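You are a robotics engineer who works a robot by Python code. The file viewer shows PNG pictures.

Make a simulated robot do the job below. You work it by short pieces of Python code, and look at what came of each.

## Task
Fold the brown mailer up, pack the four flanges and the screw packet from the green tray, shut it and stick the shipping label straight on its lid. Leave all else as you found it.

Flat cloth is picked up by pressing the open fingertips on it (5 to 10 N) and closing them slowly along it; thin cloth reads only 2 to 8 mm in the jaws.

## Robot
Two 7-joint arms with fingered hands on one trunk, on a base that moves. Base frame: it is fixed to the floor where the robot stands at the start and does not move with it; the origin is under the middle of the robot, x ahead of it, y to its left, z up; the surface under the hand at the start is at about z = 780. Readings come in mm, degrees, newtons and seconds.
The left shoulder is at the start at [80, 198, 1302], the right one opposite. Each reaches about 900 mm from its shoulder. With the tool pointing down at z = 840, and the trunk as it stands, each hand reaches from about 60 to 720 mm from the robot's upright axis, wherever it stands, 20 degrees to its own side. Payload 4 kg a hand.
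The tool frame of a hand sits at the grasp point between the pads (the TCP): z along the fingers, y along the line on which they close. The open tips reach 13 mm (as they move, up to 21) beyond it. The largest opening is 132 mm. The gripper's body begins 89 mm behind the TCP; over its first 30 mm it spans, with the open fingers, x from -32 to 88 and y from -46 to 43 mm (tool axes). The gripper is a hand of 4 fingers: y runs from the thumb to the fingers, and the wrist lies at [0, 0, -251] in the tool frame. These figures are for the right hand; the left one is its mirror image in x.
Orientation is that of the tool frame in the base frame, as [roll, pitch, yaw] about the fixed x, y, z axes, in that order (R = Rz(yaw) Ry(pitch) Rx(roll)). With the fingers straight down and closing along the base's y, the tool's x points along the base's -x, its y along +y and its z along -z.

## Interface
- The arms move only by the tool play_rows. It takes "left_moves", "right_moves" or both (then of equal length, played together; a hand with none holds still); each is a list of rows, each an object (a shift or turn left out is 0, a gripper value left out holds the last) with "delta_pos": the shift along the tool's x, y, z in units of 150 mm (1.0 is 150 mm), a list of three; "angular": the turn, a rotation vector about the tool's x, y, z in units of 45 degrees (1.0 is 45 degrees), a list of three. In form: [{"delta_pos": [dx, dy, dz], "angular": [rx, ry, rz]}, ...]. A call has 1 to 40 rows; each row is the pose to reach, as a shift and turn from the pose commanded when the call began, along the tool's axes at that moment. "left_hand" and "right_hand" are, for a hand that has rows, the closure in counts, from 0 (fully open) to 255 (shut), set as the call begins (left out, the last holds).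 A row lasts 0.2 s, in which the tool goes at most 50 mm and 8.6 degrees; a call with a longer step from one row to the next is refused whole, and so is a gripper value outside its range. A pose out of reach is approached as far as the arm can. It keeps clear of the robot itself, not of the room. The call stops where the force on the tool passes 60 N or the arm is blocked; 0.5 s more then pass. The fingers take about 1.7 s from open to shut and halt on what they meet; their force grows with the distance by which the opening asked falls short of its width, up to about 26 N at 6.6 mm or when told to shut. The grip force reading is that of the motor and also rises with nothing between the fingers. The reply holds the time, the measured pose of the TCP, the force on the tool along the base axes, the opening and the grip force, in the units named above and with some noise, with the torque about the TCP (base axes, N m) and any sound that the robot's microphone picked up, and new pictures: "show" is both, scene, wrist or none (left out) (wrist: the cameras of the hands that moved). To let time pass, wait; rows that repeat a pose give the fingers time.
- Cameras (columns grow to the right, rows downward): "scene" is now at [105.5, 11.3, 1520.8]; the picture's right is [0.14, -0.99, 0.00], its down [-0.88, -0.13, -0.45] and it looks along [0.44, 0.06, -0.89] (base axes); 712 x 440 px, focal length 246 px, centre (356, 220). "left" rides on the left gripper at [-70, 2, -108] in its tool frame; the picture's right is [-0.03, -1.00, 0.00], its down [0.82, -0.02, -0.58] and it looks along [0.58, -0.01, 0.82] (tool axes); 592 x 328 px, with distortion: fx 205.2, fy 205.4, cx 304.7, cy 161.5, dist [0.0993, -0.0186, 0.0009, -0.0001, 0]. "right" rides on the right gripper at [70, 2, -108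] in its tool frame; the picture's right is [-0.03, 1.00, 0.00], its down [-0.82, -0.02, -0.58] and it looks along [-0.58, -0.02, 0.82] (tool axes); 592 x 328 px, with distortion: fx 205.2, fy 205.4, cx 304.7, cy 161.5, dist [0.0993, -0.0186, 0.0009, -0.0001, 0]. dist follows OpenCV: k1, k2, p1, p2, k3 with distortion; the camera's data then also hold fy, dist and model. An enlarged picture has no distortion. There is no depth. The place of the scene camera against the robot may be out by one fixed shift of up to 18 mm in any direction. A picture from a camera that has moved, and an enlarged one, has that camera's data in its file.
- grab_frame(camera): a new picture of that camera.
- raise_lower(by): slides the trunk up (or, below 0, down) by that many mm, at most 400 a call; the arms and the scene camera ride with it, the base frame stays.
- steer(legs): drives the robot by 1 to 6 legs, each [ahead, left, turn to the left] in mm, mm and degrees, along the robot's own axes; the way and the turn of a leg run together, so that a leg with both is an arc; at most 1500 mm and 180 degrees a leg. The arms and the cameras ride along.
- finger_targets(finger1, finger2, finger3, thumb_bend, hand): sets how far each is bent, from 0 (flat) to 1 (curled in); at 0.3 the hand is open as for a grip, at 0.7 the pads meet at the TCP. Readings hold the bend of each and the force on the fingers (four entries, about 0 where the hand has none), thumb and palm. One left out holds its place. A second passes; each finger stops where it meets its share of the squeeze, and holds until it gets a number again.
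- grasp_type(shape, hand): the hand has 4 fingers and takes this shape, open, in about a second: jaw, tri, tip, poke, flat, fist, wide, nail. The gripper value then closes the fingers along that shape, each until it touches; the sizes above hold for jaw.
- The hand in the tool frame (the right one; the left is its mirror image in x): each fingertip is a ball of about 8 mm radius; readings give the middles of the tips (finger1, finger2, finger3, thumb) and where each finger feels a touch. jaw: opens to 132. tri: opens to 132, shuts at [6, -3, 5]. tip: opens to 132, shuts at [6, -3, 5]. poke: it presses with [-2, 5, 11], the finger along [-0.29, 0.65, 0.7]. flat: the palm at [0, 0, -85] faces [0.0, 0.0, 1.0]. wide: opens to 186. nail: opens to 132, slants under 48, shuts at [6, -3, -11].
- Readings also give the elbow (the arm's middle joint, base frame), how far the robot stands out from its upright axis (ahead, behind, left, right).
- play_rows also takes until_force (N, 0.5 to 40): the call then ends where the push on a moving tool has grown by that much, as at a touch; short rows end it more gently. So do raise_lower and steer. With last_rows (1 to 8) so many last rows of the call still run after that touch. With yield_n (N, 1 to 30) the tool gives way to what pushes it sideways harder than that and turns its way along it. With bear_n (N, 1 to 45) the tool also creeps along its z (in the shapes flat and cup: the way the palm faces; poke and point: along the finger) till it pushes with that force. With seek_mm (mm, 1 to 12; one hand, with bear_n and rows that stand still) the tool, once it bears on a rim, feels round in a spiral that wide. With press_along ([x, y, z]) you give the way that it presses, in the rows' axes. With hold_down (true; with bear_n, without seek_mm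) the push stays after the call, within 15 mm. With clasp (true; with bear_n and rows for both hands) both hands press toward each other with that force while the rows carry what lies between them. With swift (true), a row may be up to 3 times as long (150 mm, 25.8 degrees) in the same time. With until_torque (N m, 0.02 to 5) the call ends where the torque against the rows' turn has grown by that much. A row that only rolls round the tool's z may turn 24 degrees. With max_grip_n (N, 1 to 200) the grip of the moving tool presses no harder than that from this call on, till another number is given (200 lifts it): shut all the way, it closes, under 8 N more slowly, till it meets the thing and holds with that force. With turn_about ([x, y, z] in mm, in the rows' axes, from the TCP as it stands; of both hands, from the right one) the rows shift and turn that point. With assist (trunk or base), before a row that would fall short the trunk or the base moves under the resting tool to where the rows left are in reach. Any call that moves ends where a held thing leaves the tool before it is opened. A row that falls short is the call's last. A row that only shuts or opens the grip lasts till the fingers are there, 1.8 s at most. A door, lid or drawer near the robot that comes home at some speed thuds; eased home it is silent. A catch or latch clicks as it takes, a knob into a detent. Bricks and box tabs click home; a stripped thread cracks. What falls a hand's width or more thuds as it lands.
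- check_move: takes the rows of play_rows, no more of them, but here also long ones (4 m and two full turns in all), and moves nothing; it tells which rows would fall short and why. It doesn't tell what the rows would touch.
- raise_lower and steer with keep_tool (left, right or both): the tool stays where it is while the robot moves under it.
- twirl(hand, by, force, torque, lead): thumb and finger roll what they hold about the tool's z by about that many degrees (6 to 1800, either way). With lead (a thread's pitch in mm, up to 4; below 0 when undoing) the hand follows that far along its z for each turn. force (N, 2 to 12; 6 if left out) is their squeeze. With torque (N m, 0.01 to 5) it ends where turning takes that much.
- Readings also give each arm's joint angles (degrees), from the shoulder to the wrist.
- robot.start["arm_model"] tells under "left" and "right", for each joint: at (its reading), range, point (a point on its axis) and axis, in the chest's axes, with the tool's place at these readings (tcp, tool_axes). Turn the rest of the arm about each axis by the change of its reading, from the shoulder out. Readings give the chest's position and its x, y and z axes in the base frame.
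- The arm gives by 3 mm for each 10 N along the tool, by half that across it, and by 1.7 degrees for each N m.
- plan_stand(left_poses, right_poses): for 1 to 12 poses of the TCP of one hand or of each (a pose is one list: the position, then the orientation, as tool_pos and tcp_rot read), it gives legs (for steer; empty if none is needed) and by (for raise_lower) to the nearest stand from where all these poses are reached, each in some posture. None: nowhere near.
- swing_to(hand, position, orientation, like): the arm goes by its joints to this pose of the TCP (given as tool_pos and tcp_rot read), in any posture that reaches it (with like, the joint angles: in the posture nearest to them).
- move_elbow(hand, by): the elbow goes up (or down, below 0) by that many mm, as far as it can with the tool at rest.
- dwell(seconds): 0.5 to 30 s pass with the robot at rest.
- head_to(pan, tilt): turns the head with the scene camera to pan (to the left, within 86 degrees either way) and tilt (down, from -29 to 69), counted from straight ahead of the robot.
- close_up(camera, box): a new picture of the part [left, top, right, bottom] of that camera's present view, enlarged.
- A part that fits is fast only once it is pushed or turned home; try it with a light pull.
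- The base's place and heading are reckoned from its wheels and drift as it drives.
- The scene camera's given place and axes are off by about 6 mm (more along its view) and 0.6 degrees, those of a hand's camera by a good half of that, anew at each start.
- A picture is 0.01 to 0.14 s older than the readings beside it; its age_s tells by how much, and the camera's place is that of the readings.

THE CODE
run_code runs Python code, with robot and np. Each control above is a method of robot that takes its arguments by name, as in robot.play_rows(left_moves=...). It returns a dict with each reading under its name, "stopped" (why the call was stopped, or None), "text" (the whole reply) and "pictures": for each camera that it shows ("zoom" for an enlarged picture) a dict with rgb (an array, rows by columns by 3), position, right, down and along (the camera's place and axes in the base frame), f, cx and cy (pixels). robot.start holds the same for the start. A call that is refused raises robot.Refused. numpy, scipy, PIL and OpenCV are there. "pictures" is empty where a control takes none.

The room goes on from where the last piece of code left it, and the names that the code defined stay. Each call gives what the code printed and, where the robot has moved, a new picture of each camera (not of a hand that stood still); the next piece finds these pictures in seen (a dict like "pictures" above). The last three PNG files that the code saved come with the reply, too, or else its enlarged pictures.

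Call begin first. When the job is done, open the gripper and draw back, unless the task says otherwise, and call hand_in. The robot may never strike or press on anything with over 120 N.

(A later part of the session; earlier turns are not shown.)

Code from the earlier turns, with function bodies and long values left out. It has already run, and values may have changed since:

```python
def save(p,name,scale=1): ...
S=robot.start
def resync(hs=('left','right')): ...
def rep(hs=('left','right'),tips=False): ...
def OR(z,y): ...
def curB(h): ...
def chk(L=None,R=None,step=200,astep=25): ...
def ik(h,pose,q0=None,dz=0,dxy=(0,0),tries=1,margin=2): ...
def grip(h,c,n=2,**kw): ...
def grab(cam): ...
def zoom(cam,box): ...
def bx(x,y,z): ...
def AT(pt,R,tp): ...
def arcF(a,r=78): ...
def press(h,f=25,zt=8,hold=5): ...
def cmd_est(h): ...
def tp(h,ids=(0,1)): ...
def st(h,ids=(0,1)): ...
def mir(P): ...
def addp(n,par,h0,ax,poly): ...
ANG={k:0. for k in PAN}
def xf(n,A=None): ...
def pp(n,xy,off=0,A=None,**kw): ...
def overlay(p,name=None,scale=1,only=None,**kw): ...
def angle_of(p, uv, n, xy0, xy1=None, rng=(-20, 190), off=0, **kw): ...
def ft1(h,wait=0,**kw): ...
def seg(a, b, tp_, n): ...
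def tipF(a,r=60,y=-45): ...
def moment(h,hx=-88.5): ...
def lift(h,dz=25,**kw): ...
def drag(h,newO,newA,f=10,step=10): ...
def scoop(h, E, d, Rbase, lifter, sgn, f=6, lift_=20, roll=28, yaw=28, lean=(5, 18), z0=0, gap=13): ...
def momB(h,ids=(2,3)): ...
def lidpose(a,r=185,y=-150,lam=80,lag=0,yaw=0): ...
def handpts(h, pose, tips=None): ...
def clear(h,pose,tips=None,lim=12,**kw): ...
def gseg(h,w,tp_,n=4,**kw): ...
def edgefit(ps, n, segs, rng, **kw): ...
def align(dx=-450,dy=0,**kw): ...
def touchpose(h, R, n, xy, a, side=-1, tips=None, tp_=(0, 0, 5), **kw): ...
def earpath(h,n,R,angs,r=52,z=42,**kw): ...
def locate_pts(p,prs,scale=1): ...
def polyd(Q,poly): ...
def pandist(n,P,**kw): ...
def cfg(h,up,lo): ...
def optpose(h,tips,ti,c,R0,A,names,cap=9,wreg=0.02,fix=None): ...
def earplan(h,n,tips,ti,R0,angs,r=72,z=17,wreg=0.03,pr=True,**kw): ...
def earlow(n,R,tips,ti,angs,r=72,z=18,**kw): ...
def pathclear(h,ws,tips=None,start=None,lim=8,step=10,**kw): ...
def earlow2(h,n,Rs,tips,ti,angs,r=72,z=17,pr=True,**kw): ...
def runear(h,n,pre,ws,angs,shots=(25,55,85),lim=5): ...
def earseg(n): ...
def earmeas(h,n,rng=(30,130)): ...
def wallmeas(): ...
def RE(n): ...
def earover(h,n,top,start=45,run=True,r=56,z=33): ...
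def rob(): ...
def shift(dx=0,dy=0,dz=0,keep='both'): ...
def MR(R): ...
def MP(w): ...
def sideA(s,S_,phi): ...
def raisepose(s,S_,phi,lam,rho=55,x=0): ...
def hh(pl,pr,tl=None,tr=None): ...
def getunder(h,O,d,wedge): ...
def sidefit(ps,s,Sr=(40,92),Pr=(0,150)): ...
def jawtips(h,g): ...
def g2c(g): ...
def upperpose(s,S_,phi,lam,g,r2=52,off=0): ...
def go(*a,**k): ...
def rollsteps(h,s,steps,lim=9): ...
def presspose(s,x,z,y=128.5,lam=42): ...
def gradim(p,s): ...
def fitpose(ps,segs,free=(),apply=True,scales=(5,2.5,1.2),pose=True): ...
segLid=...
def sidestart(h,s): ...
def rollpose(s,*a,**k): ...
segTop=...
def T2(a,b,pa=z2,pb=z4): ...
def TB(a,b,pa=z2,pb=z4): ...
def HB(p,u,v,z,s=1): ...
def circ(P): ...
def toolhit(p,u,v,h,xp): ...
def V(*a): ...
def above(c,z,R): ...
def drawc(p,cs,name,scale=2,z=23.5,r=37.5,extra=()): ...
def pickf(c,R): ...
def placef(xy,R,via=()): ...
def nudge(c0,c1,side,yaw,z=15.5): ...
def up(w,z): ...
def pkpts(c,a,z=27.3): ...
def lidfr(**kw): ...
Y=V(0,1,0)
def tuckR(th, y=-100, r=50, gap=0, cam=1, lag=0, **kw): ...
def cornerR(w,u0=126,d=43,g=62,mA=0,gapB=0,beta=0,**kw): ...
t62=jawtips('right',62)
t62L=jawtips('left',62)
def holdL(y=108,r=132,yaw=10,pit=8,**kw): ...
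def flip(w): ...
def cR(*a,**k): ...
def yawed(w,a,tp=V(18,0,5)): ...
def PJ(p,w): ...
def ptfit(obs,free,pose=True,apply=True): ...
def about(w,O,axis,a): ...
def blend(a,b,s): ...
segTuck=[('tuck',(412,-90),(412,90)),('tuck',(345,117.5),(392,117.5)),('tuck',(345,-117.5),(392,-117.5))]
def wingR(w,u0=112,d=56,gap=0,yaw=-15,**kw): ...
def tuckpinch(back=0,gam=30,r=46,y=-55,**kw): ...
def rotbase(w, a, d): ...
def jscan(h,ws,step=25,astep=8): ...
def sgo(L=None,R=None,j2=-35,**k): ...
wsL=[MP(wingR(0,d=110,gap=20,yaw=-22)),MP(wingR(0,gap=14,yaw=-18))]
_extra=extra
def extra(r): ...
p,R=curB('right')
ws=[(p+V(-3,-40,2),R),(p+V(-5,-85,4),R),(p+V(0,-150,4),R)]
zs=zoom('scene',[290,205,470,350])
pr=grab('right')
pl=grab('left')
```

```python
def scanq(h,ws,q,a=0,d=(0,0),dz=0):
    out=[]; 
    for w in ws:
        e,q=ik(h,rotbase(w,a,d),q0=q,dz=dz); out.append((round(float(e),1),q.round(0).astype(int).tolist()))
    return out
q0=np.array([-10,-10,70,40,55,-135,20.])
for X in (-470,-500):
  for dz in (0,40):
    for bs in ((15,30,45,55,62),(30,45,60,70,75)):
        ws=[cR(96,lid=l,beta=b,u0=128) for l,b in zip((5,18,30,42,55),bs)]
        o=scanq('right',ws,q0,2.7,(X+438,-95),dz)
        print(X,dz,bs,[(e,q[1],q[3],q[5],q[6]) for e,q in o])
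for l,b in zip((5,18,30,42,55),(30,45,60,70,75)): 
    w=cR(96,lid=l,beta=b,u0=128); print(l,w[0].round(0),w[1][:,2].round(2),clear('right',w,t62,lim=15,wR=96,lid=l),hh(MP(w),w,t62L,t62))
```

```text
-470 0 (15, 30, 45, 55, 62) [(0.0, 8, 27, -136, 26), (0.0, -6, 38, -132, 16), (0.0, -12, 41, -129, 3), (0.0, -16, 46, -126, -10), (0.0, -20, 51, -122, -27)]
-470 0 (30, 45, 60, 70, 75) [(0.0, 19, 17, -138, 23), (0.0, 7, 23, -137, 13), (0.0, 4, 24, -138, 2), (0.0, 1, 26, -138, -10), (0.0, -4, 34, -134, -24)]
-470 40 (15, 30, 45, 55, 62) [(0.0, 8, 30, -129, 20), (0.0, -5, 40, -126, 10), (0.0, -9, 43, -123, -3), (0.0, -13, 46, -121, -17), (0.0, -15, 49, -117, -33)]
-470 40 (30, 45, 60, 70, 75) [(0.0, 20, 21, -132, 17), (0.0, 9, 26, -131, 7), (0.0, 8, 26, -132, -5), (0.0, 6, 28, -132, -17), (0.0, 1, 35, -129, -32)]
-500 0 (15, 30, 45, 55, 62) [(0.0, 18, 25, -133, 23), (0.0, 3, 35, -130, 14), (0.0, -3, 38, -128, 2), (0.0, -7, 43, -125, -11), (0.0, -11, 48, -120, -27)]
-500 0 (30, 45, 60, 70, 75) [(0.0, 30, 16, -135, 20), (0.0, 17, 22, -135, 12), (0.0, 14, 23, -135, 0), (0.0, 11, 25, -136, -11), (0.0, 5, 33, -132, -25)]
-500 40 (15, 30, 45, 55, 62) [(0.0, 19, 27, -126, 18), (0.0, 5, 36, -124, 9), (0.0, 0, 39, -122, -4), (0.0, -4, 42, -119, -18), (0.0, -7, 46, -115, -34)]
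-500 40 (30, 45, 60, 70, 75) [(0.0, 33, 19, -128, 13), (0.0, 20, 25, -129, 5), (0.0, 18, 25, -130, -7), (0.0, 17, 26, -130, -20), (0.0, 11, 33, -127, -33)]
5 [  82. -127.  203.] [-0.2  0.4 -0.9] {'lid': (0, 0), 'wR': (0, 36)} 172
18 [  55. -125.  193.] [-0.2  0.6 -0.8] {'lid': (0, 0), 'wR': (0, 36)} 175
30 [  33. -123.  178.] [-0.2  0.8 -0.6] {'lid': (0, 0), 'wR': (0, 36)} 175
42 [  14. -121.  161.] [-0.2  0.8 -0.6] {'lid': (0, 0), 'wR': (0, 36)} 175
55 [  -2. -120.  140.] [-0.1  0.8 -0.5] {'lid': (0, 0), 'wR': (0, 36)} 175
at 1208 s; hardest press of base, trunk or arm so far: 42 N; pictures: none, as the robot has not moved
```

```python
preR=cR(50,gapB=8,mA=10,beta=20,u0=128); preR2=(preR[0]+V(0,-90,20),preR[1])
preL=MP(cR(60,gapB=8,mA=10,beta=20,u0=128)); preL2=(preL[0]+V(0,90,20),preL[1])
wR_=[(V(50,-255,250),blend(curB('right'),preR2,0.5)[1]),(preR2[0]+V(-30,0,0),preR2[1])]
wL_=[(V(75,250,210),blend(curB('left'),preL2,0.3)[1]),preL2]
pathclear('right',wR_,t62,lim=20); pathclear('left',wL_,t62L,lim=20); print(jscan('right',wR_),jscan('left',wL_))
sgo(L=wL_,R=wR_,lh=g2c(62),rh=g2c(62),step=25); resync()
align(-460,0,keep_tool='both'); resync(); rep(); print(rob(),S['left_joint angles'],S['right_joint angles'])
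zs=zoom('scene',[270,190,450,330]); pr=grab('right'); pl=grab('left')
fitpose([zs,pr,pl],segTop,apply=True,scales=(5,2.5,1.2)); fitpose([zs],segLid[3:]+segTuck,free=('lid','tuck','wL','wR'),pose=False,apply=True); resync()
overlay(zs,'ov2.png',2)
```

```text
clearance: {}
  clearance: {}
(array([  18.6,    1.1,   59.7,   12.4,   79.8, -160.7,  -21.9]), array([  44.2,   17.8,   66. ,   23.6,  140.7, -151.3,    4.2]), np.float64(3.624058500985247e-05)) (array([   5.4,  -23. ,   60.2,    4. ,   64.8, -133.4,  -81.2]), array([  29.8,    5.2,   93. ,   19.7,  127.5, -113. ,    9.9]), np.float64(0.00011034084153309506))
left: box [95.2, 245.2, 226.0] F [0.8, 0.9, -0.9] z [-0.18, -0.26, -0.95] y [0.77, -0.64, 0.03] w 46.4 ff [0.1, 0.0, 0.0, 0.0, 0.1, 0.0]
right: box [70.5, -241.6, 227.9] F [0.3, 0.5, 0.9] z [-0.22, 0.23, -0.95] y [0.66, 0.75, 0.03] w 44.6 ff [0.0, 0.0, 0.0, 0.1, 0.0, 0.0]
None  [-458.3, 0.0, 0.0] 0.1
left: box [96.0, 246.4, 226.1] F [0.3, -0.7, -0.2] z [-0.18, -0.27, -0.95] y [0.77, -0.63, 0.03] w 46.4 ff [0.0, 0.0, 0.0, 0.0, 0.1, 0.0]
right: box [72.9, -240.0, 226.5] F [-1.2, 0.2, 0.4] z [-0.22, 0.23, -0.95] y [0.66, 0.75, 0.03] w 44.6 ff [0.0, 0.1, 0.0, 0.1, 0.0, 0.0]
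([-458.3, 0.0], np.float64(0.1), 1384) [12.5, 19.2, 72.5, 1.1, 63.5, -134.8, 0.2] [11.4, 11.0, 69.4, 20.3, 76.9, -154.2, 8.8]
fit [0.2 0.4 0.1] {} 13.72
fit [0. 0. 0.] {'lid': np.float64(6.5), 'tuck': np.float64(62.8), 'wL': np.float64(67.5), 'wR': np.float64(54.6)} 15.03
at 1216 s; hardest press of base, trunk or arm so far: 42 N; pictures: scene, right, left, ov2.png
```

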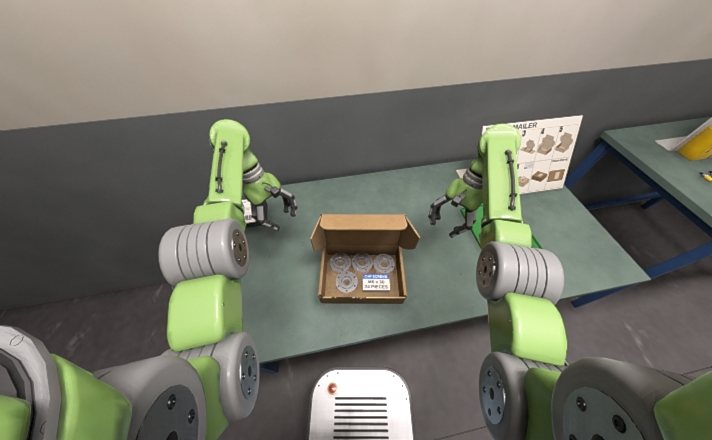

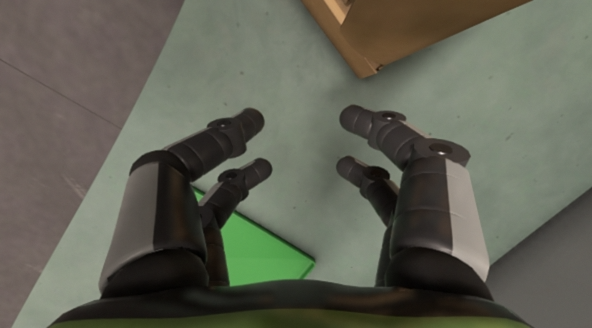

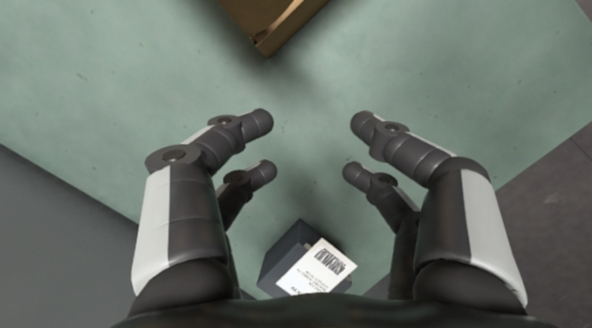

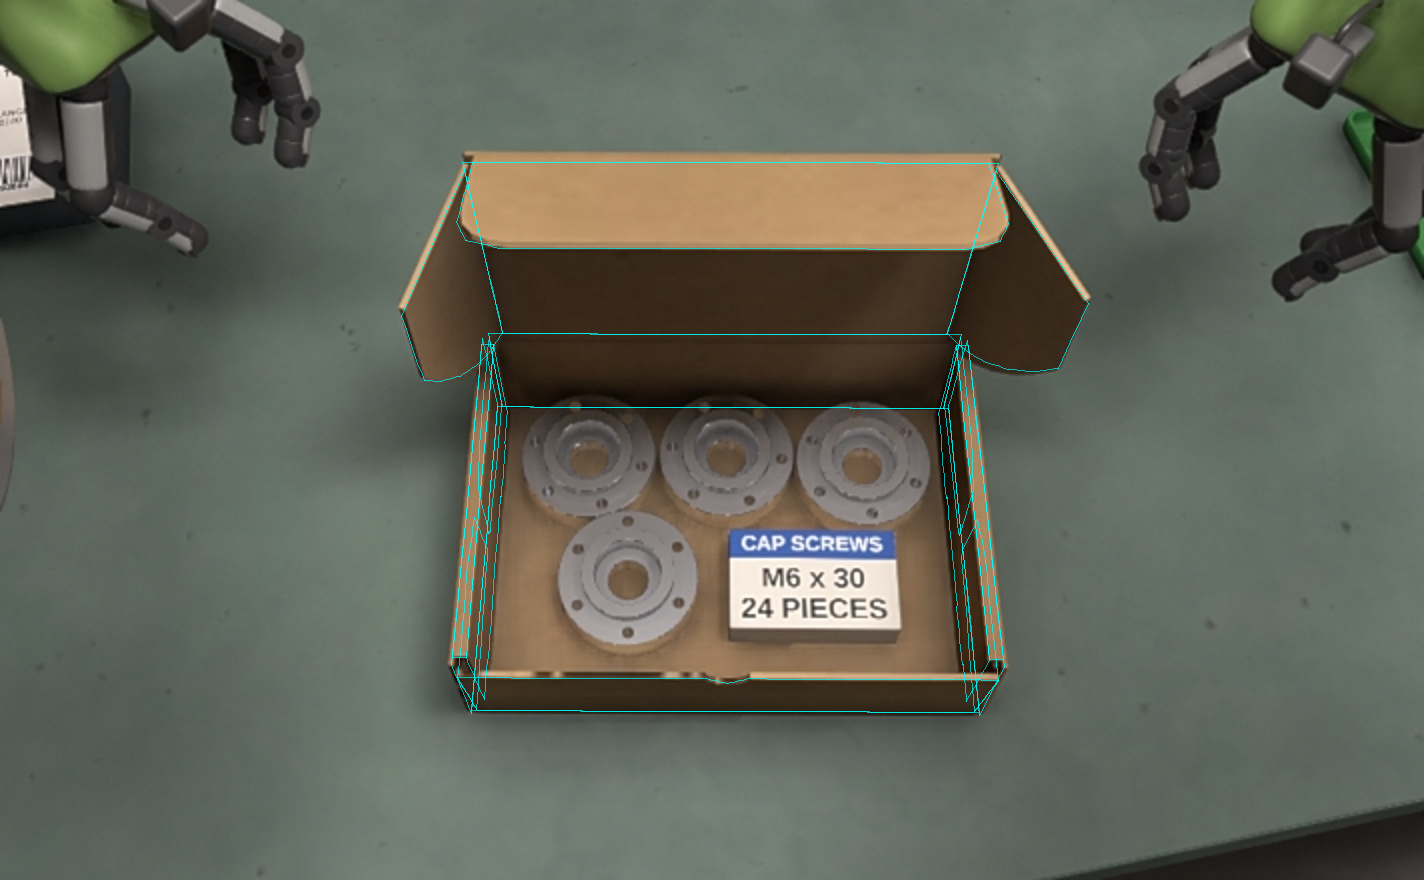

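```python
ANG['lid']=5.5
def both(wr,wl,**k): return MP(cR(wl,u0=128,**k)),cR(wr,u0=128,**k)
a=both(50,60,gapB=8,mA=10,beta=20)
chk(L=[a[0]],R=[a[1]])
sgo(L=[(a[0][0]+V(0,35,5),a[0][1])],R=[(a[1][0]+V(0,-35,5),a[1][1])],step=15); resync()
sgo(L=[a[0]],R=[a[1]],step=10,quiet=True); resync()
P=[both(wr,wl,mA=m,beta=20) for wr,wl,m in ((58,66,8),(70,74,6),(83,84,4),(95,95,2))]
sgo(L=[p[0] for p in P],R=[p[1] for p in P],step=7,hold=1); rep(tips=True)
zs=zoom('scene',[270,190,450,330]); overlay(zs,'ov2.png',2,wL=95,wR=95)
```

```text
every row is in reach
left fingertips at the last pose, as now bent (base frame): [[477.0, 190.0, 989.0], [497.0, 217.0, 977.0], [447.0, 253.0, 976.0], [426.0, 225.0, 988.0]]
right fingertips at the last pose, as now bent (base frame): [[490.0, -48.0, 988.0], [518.0, -68.0, 977.0], [480.0, -116.0, 976.0], [453.0, -96.0, 988.0]]
left: box [96.8, 188.1, 210.9] F [-0.6, -0.5, -0.2] z [-0.18, -0.26, -0.95] y [0.77, -0.63, 0.03] w 46.4 ff [0.0, 0.0, 0.0, 0.0, 0.0, 0.1]
right: box [101.7, -189.0, 212.5] F [0.1, -0.0, 1.1] z [-0.22, 0.23, -0.95] y [0.67, 0.74, 0.02] w 44.6 ff [0.1, 0.1, 0.1, 0.0, 0.0, 0.0]
left: box [83.5, 131.8, 205.1] F [0.2, 1.7, 0.1] z [-0.12, -0.3, -0.94] y [0.89, -0.46, 0.03] w 46.4 ff [0.0, 0.0, 0.1, 0.0, 2.0, 0.0]
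right: box [82.6, -129.2, 204.0] F [0.5, -2.4, 0.3] z [-0.12, 0.31, -0.94] y [0.89, 0.45, 0.03] w 44.7 ff [0.1, 0.0, 0.1, 0.0, 2.0, 0.0]
left: box [83.5, 131.8, 205.1] F [0.2, 1.7, 0.1] z [-0.12, -0.3, -0.94] y [0.89, -0.46, 0.03] w 46.4 ff [0.0, 0.0, 0.1, 0.0, 2.0, 0.0]
   tips [[102.7, 100.8, 207.4], [118.4, 131.1, 194.9], [63.8, 159.1, 193.1], [47.1, 129.4, 205.4]] J [1.1, 4.2, 83.6, 5.0, 61.3, -124.3, 17.0] elb [-201.0, 200.5, 464.9]
right: box [82.6, -129.2, 204.0] F [0.5, -2.4, 0.3] z [-0.12, 0.31, -0.94] y [0.89, 0.45, 0.03] w 44.7 ff [0.1, 0.0, 0.1, 0.0, 2.0, 0.0]
   tips [[100.5, -99.0, 205.9], [117.3, -127.6, 193.4], [63.0, -156.4, 192.3], [46.1, -125.9, 204.9]] J [1.2, 2.8, 74.1, 21.9, 67.8, -133.7, 24.7] elb [-199.6, -202.5, 432.6]
at 1221 s; hardest press of base, trunk or arm so far: 42 N; pictures: scene, right, left, ov2.png
```

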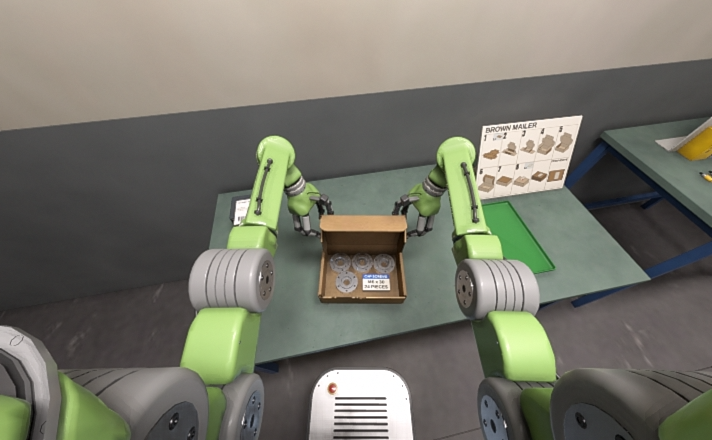

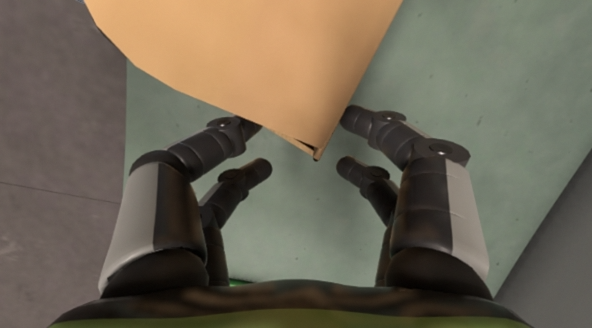

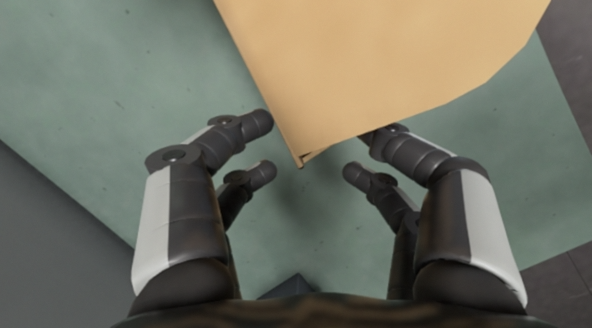

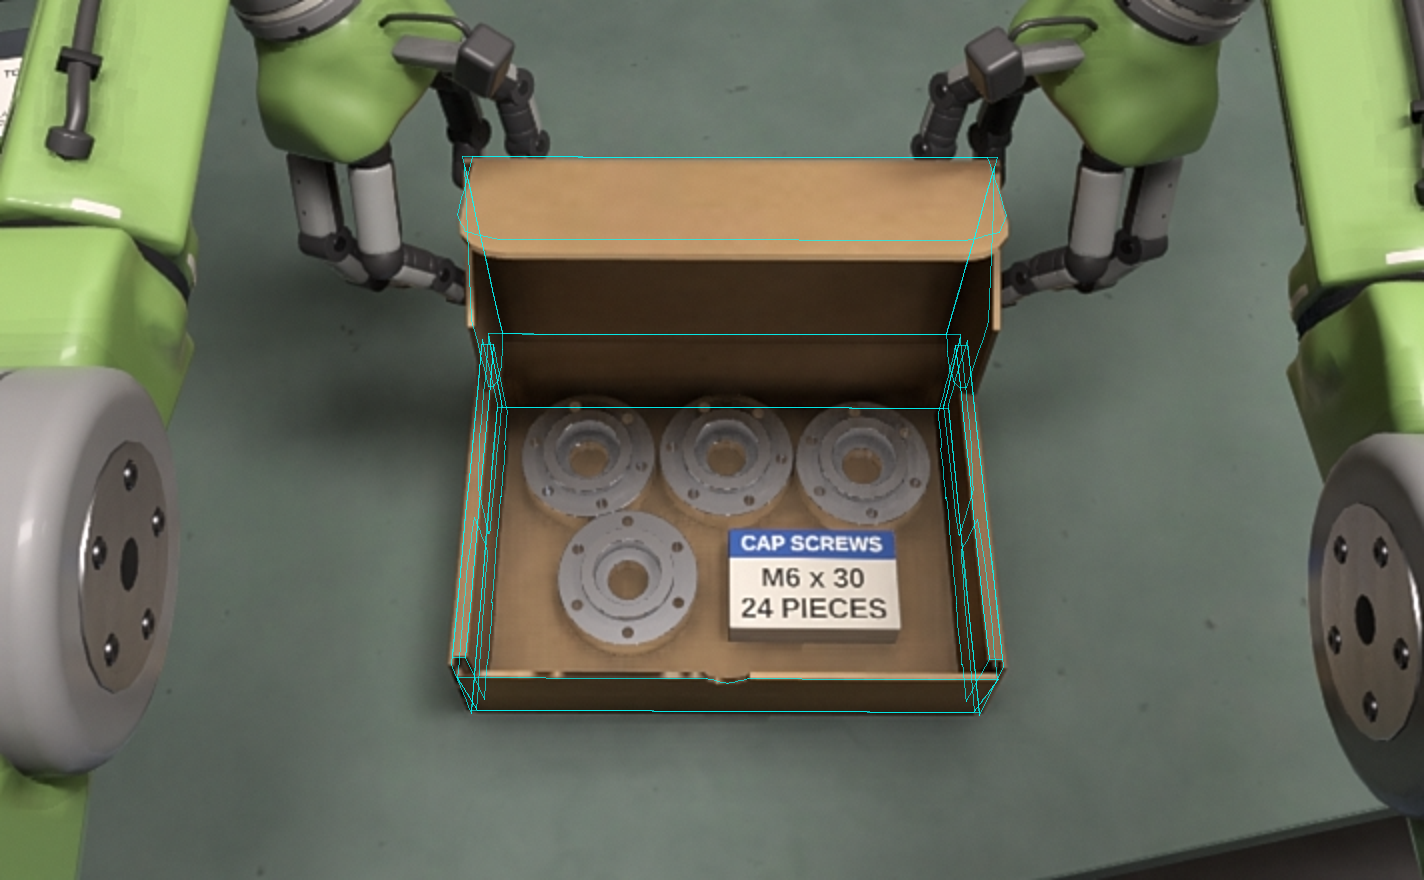

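```python
resync()
def arc(ls):
    P=[both(97,97,lid=l,beta=np.interp(l,(5,18,30,42,55),(20,35,50,60,65))) for l in ls]
    return [p[0] for p in P],[p[1] for p in P]
L_,R_=arc((7,12,17,22,27,32))
sgo(L=L_,R=R_,step=7,hold=1)
zs=zoom('scene',[270,190,450,330]); overlay(zs,'ov2.png',2,wL=95,wR=95,lid=32); save(zs,'zs.png',2)
```

```text
left: box [28.2, 123.8, 179.9] F [0.8, 1.6, 0.6] z [-0.04, -0.68, -0.73] y [0.76, -0.5, 0.41] w 47.1 ff [1.4, 0.0, 0.1, 0.0, 1.5, 0.0]
right: box [29.6, -124.7, 179.9] F [1.4, -1.8, 1.1] z [-0.06, 0.68, -0.73] y [0.76, 0.51, 0.41] w 45.2 ff [0.7, 0.0, 0.1, 0.0, 1.5, 0.0]
at 1224 s; hardest press of base, trunk or arm so far: 42 N; pictures: scene, right, left, ov2.png, zs.png
```

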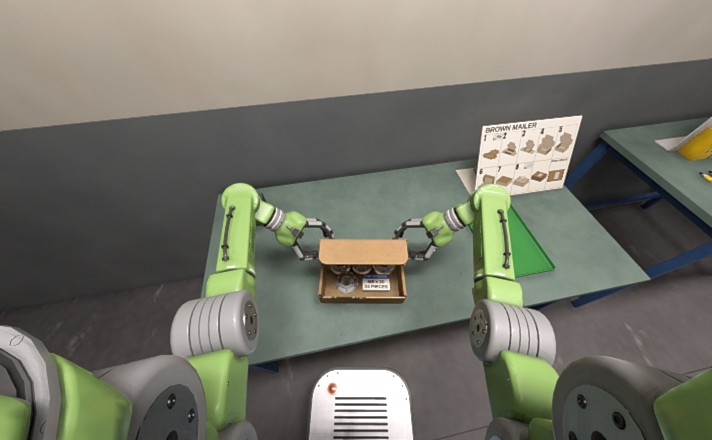

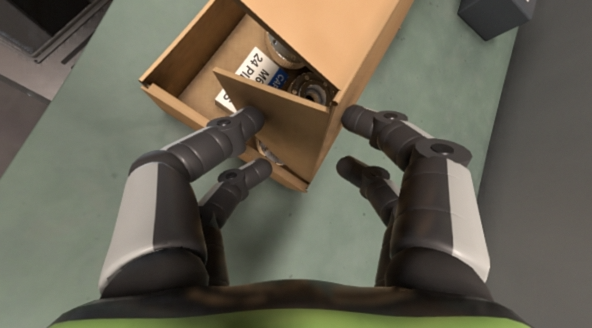

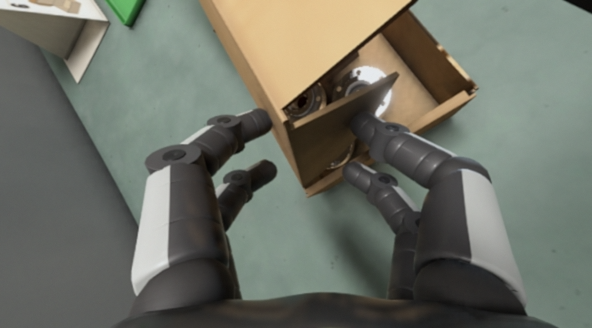

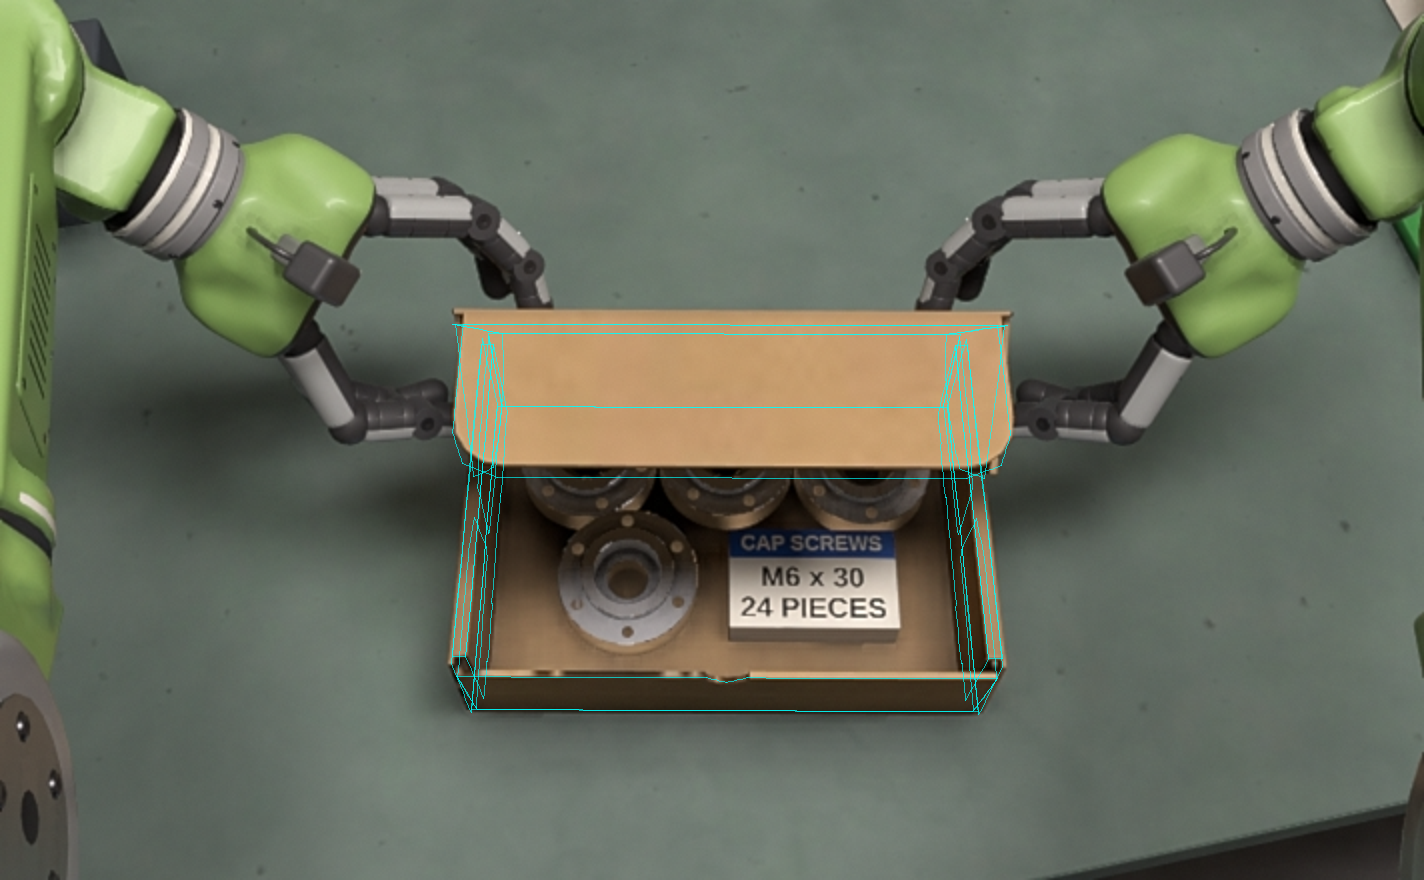

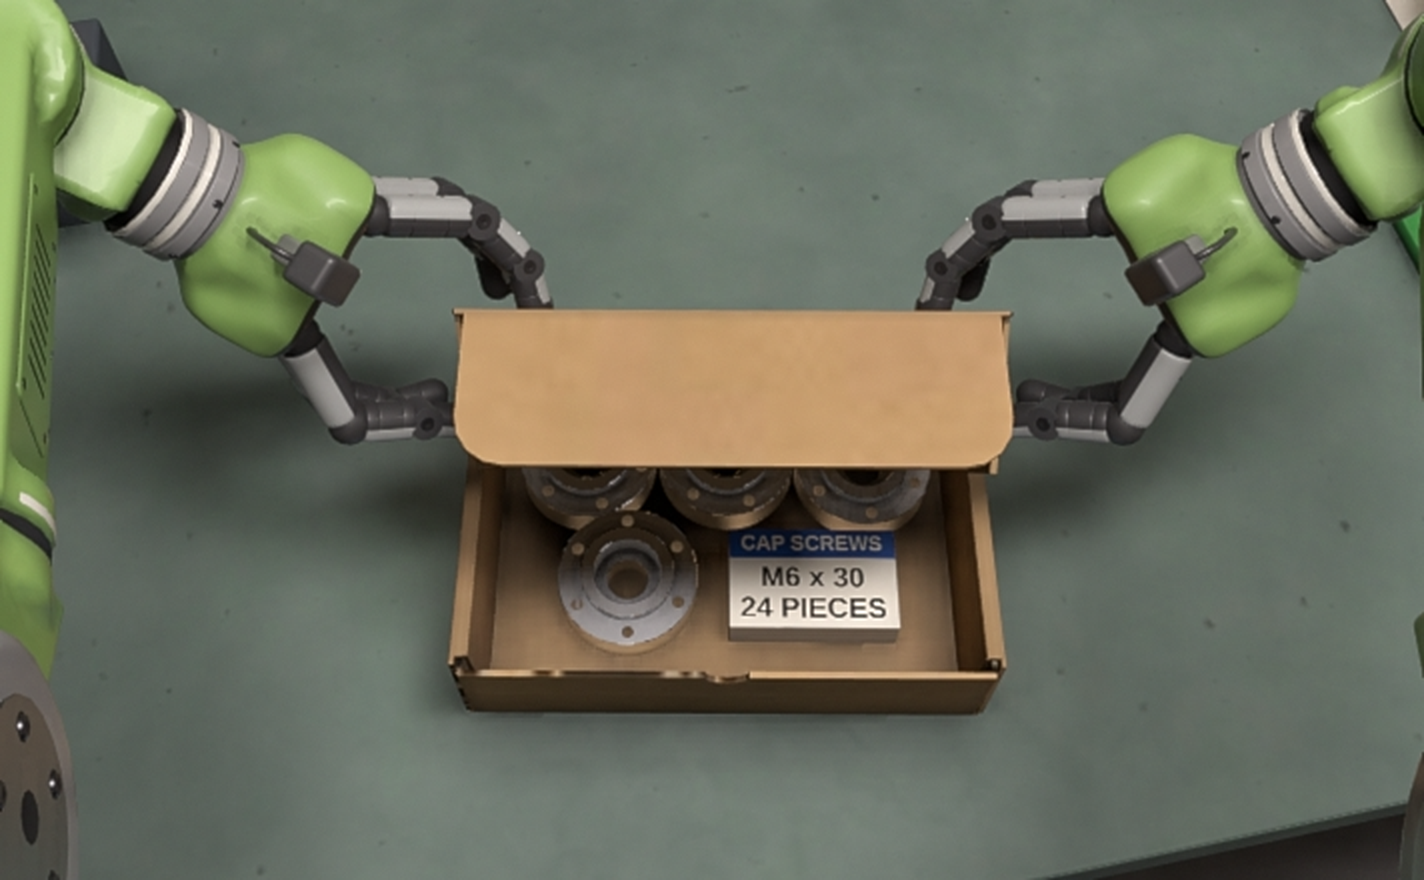

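```python
L_,R_=arc((37,42,47,52,57))
print(clear('right',R_[-1],t62,lim=20,wR=97,lid=57))
sgo(L=L_,R=R_,step=7,hold=1); rep(tips=True)
zs=zoom('scene',[270,200,450,340]); overlay(zs,'ov2.png',2,wL=95,wR=95,lid=57)
pr=grab('right'); pl=grab('left'); overlay(pr,'ov1.png',2,wL=95,wR=95,lid=57)
```

```text
{'lid': (0, 0), 'SR': (18, 24), 'TR': (18, 24), 'wR': (0, 36)}
left: box [-4.9, 119.9, 140.4] F [0.4, 0.5, 2.4] z [0.07, -0.78, -0.62] y [0.52, -0.5, 0.69] w 45.6 ff [1.9, 0.1, 0.1, 0.1, 1.2, 0.0]
right: box [-4.5, -121.9, 140.4] F [-0.5, -1.7, 0.2] z [0.07, 0.78, -0.62] y [0.52, 0.5, 0.69] w 45.7 ff [0.7, 0.0, 0.0, 0.0, 1.2, 0.1]
left: box [-4.9, 119.9, 140.4] F [0.4, 0.5, 2.4] z [0.07, -0.78, -0.62] y [0.52, -0.5, 0.69] w 45.6 ff [1.9, 0.1, 0.1, 0.1, 1.2, 0.0]
   tips [[-4.3, 94.6, 164.8], [27.1, 106.7, 151.8], [-4.8, 137.6, 109.3], [-37.5, 124.5, 122.9]] J [18.5, -27.5, 82.9, 23.7, 88.0, -114.8, -40.9] elb [-301.6, 226.0, 390.3]
right: box [-4.5, -121.9, 140.4] F [-0.5, -1.7, 0.2] z [0.07, 0.78, -0.62] y [0.52, 0.5, 0.69] w 45.7 ff [0.7, 0.0, 0.0, 0.0, 1.2, 0.1]
   tips [[-3.4, -95.9, 164.7], [26.9, -107.6, 151.7], [-4.4, -139.8, 109.7], [-35.0, -126.2, 122.6]] J [18.9, -24.4, 67.4, 43.1, 92.4, -121.8, -31.7] elb [-309.4, -221.7, 352.5]
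at 1227 s; hardest press of base, trunk or arm so far: 42 N; pictures: scene, right, left, ov2.png, ov1.png
```

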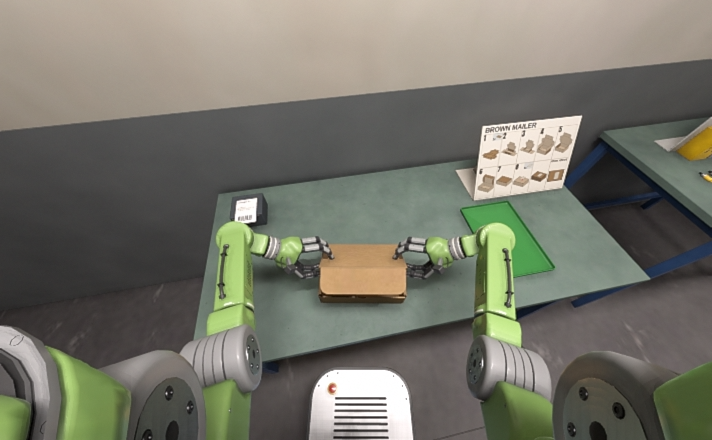

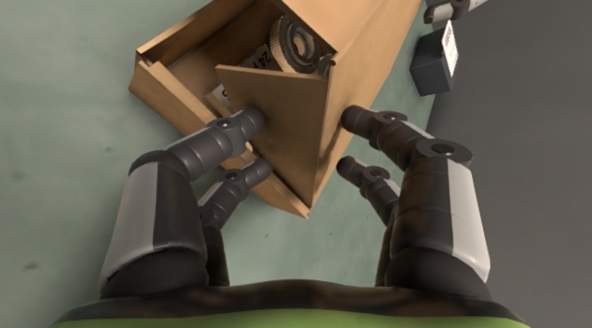

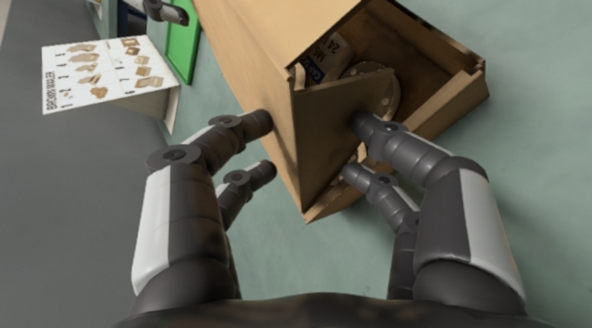

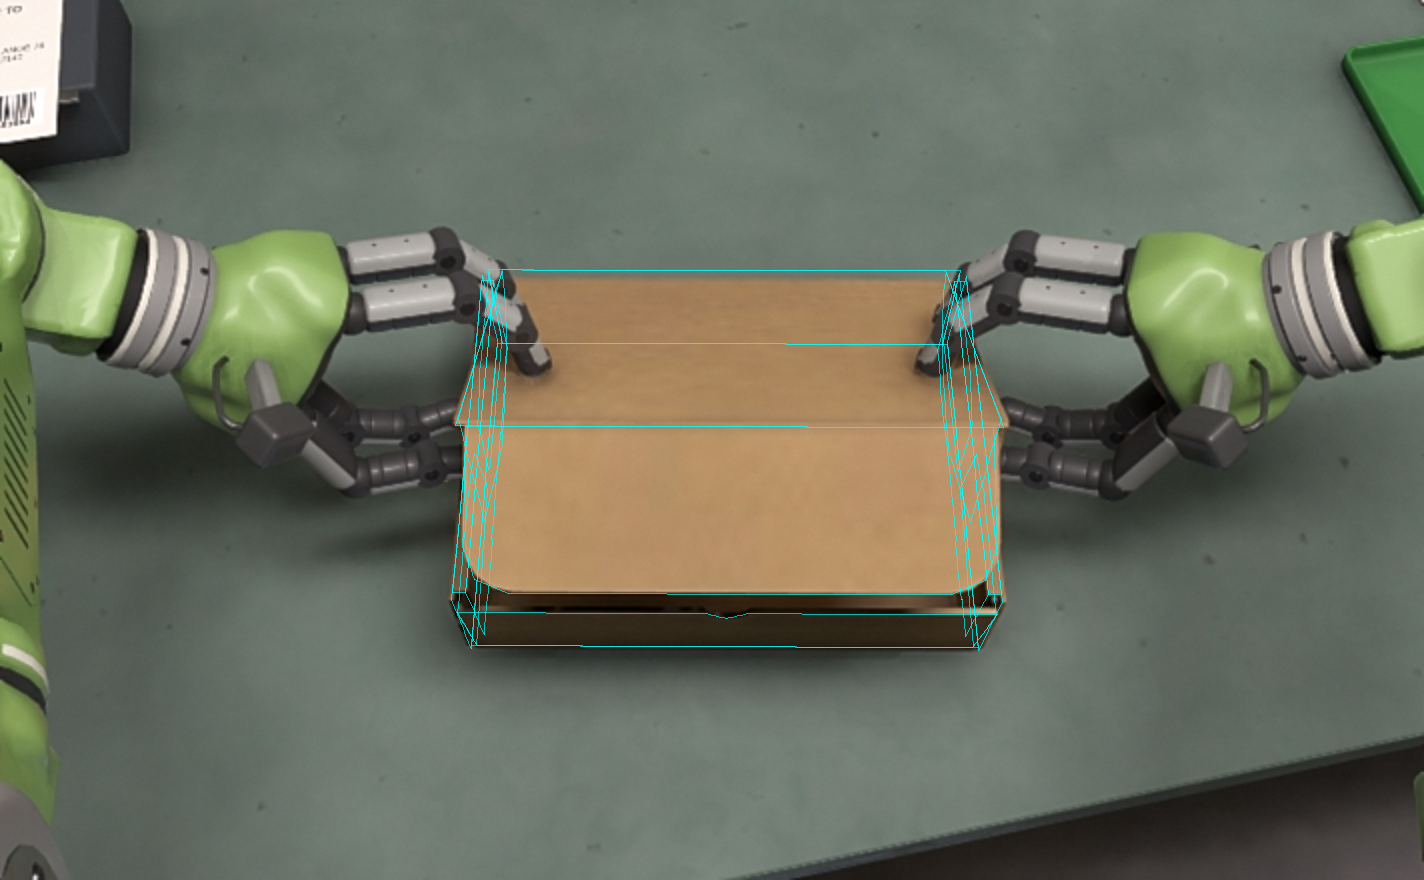

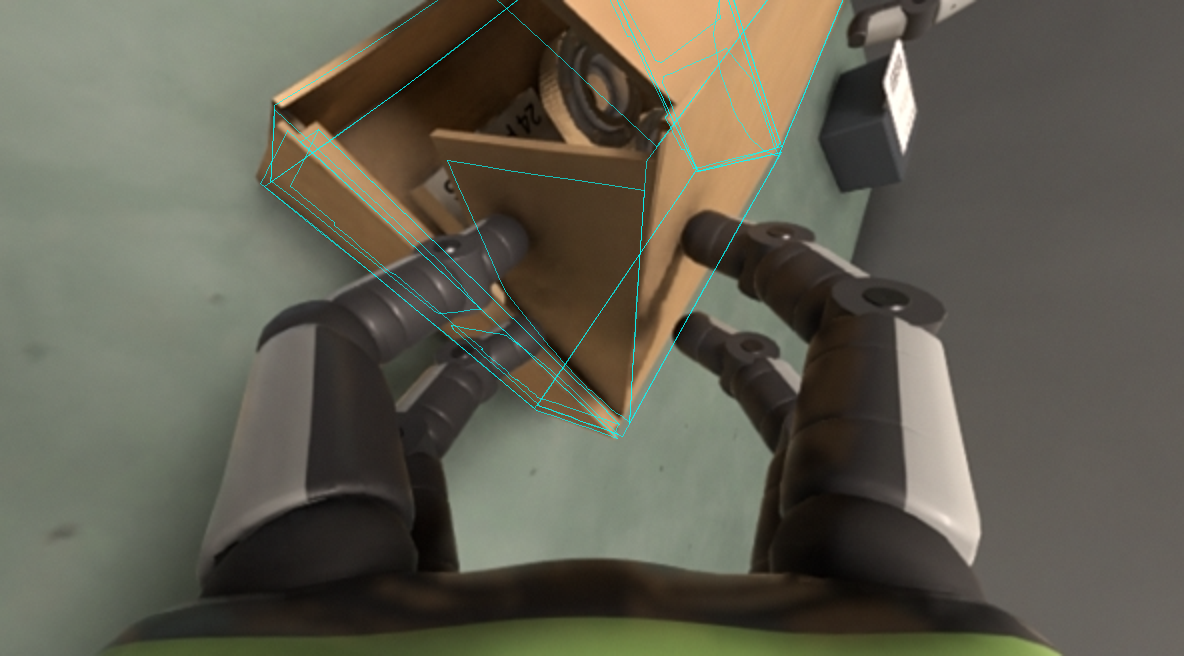

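```python
ANG.update(lid=55,wL=96,wR=96,B=90)
obs=[(zs,2,(455,424),'lid',(340,122),-1.5),(zs,2,(1009,427),'lid',(340,-122),-1.5),(zs,2,(512,592),'tuck',(412,97),-1.5),(zs,2,(950,594),'tuck',(412,-97),-1.5),
     (zs,2,(540,279),'lid',(167,100),-1.5),(zs,2,(920,280),'lid',(167,-100),-1.5),(pr,2,(434,131),'wR',(309.5,-190.5),0),(pr,2,(646,155),'wR',(333,-122),0),(pr,2,(626,414),'lid',(169,-122),0)]
ptfit(obs,['B','lid','tuck','wR'],pose=False); ANG['wL']=ANG['wR']
print('psi',180-ANG['B']-ANG['lid'])
def frontR(th,y=-80,r=55,g=74,mA=0,gapB=0,beta=35,cam=1,spin=0,**kw):
    o,u,n=lidfr(**kw); t=np.radians(th)
    Bu=173+r*np.cos(t)+(9.7+gapB)*np.sin(t); Bn=r*np.sin(t)-(9.7+gapB)*np.cos(t)
    An=-9.7-mA; Au=Bu-np.sqrt(g*g-(Bn-An)**2)
    B=o+Bu*u+Bn*n+y*Y; A=o+Au*u+An*n+y*Y
    ty=(A-B)/g; m=np.cross(Y,ty); m=m if m@(n-u)>0 else -m
    tz=Y*np.cos(np.radians(beta))+m*np.sin(np.radians(beta))
    R=OR(tz,ty); sx=np.sign(R[:,0]@m)
    w=AT((A+B)/2,R,V(18*sx,0,5))
    if spin: w=about(w,A,Y,spin)
    return w
w=frontR(97,lid=68); print(w[0].round(0),w[1].round(2),curB('right')[1].round(2))
t74=jawtips('right',74); t74L=jawtips('left',74)
for l,th in ((57,60),(60,97),(68,97),(70,97)): print(l,th,clear('right',frontR(th,lid=l),t74,lim=14,lid=l,tuck=th),pp('tuck',(412,0),-1.5,lid=l,tuck=th).round(1))
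print('F top inner',pp('F',(-166.5,50),1.5).round(1))
for dx,dz in ((0,0),(-60,0),(-60,40),(-90,40)):
    for beta in (20,35):
        ws=[frontR(60,beta=beta,lid=57),frontR(97,beta=beta,lid=60),frontR(97,beta=beta,lid=70),frontR(97,beta=beta,lid=88,spin=35)]
        print(dx,dz,beta,[(e,q[1],q[3],q[5],q[6]) for e,q in scanq('right',ws,np.array(S['right_joint angles']),0,(dx,0),dz)])
```

```text
ptfit [0. 0. 0.] {'B': 92.4, 'lid': 48.9, 'tuck': 76.3, 'wR': 94.9} res [-1.1  1.3 -1.1  0.7 -1.1  0.  -0.6 -0.1  0.6  0.5 -7.6  0.4  0.3  0.5  1.   2.  -2.4  0.1]
psi 38.611592891855224
[-84. -74. 124.] [[-0.6  0.7  0.4]
 [ 0.6  0.   0.8]
 [ 0.6  0.7 -0.4]] [[-0.8  0.5  0.1]
 [ 0.4  0.5  0.8]
 [ 0.4  0.7 -0.6]]
57 60 {'lid': (0, 12), 'tuck': (0, 24)} [-127.3    0.   133.8]
60 97 {'lid': (0, 12), 'tuck': (0, 24)} [-94.9   0.   93.1]
68 97 {'F': (-2, 24), 'lid': (0, 12), 'tuck': (0, 24)} [-95.    0.   67.9]
70 97 {'F': (-6, 24), 'lid': (0, 12), 'tuck': (0, 24)} [-94.5   0.   61.6]
F top inner [-94.4  50.   79.3]
0 0 20 [(0.0, -45, 39, -127, 9), (0.0, -42, 42, -119, -18), (0.0, -39, 42, -117, -34), (0.0, -35, 35, -118, -21)]
0 0 35 [(0.0, -57, 57, -114, 11), (0.0, -57, 62, -100, -19), (0.0, -55, 61, -96, -37), (0.0, -51, 54, -99, -20)]
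-60 0 20 [(0.0, -30, 29, -122, 8), (0.0, -28, 33, -114, -19), (0.0, -26, 34, -111, -35), (0.0, -21, 27, -112, -22)]
-60 0 35 [(0.0, -42, 44, -111, 12), (0.0, -43, 51, -97, -17), (0.0, -43, 52, -91, -35), (0.0, -38, 44, -96, -18)]
-60 40 20 [(0.0, -24, 27, -118, 1), (0.0, -21, 30, -111, -25), (0.0, -18, 30, -109, -42), (0.0, -12, 23, -109, -29)]
-60 40 35 [(0.0, -37, 41, -107, 6), (0.0, -38, 47, -93, -23), (0.0, -37, 47, -88, -42), (0.0, -32, 40, -92, -25)]
-90 40 20 [(0.0, -15, 24, -117, 1), (0.0, -13, 27, -109, -26), (0.0, -10, 27, -107, -42), (0.0, -4, 20, -107, -30)]
-90 40 35 [(0.0, -29, 37, -106, 6), (0.0, -31, 43, -92, -23), (0.0, -30, 44, -87, -41), (0.0, -25, 36, -91, -25)]
at 1227 s; hardest press of base, trunk or arm so far: 42 N; pictures: none, as the robot has not moved
```

```python
shift(-85,0,0,keep='both'); shift(0,0,35,keep='both'); resync(); rep(); print(rob(),S['left_joint angles'],S['right_joint angles'])
zs=zoom('scene',[280,175,445,305]); pr=grab('right'); pl=grab('left')
ANG['tuck']=68
segBody=[('floor',(-86,134.5),(20,134.5),80),('floor',(-86,-134.5),(20,-134.5),80),('floor',(-90,-128),(-90,128),-1.5),('floor',(-86,136),(86,136),-1.5),('floor',(-86,-136),(86,-136),-1.5)]
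fitpose([zs,pr,pl],segBody,apply=True,scales=(4,2,1.2))
overlay(zs,'ov2.png',2); overlay(pr,'ov1.png',2); overlay(pl,'ov3.png',2)
```

```text
None 
([-543.7, -1.6], np.float64(0.2), 1384)
None 
([-543.5, -1.5], np.float64(0.2), 1410)
left: box [-4.8, 120.1, 140.7] F [0.1, 0.1, -0.3] z [0.07, -0.78, -0.62] y [0.52, -0.5, 0.69] w 46.2 ff [1.0, 0.0, 0.0, 0.0, 1.2, 0.0]
right: box [-5.8, -122.4, 140.3] F [-0.2, -0.3, 0.7] z [0.06, 0.78, -0.62] y [0.52, 0.51, 0.69] w 45.5 ff [0.2, 0.0, 0.1, 0.1, 1.0, 0.0]
([-543.5, -1.5], np.float64(0.2), 1410) [15.2, 2.2, 60.8, 10.7, 84.4, -106.4, -47.2] [15.6, 1.9, 51.9, 25.1, 86.7, -111.2, -41.0]
fit [-1.1 -1.1 -1.2] {} 19.47
at 1231 s; hardest press of base, trunk or arm so far: 42 N; pictures: scene, ov2.png, ov1.png, ov3.png
```

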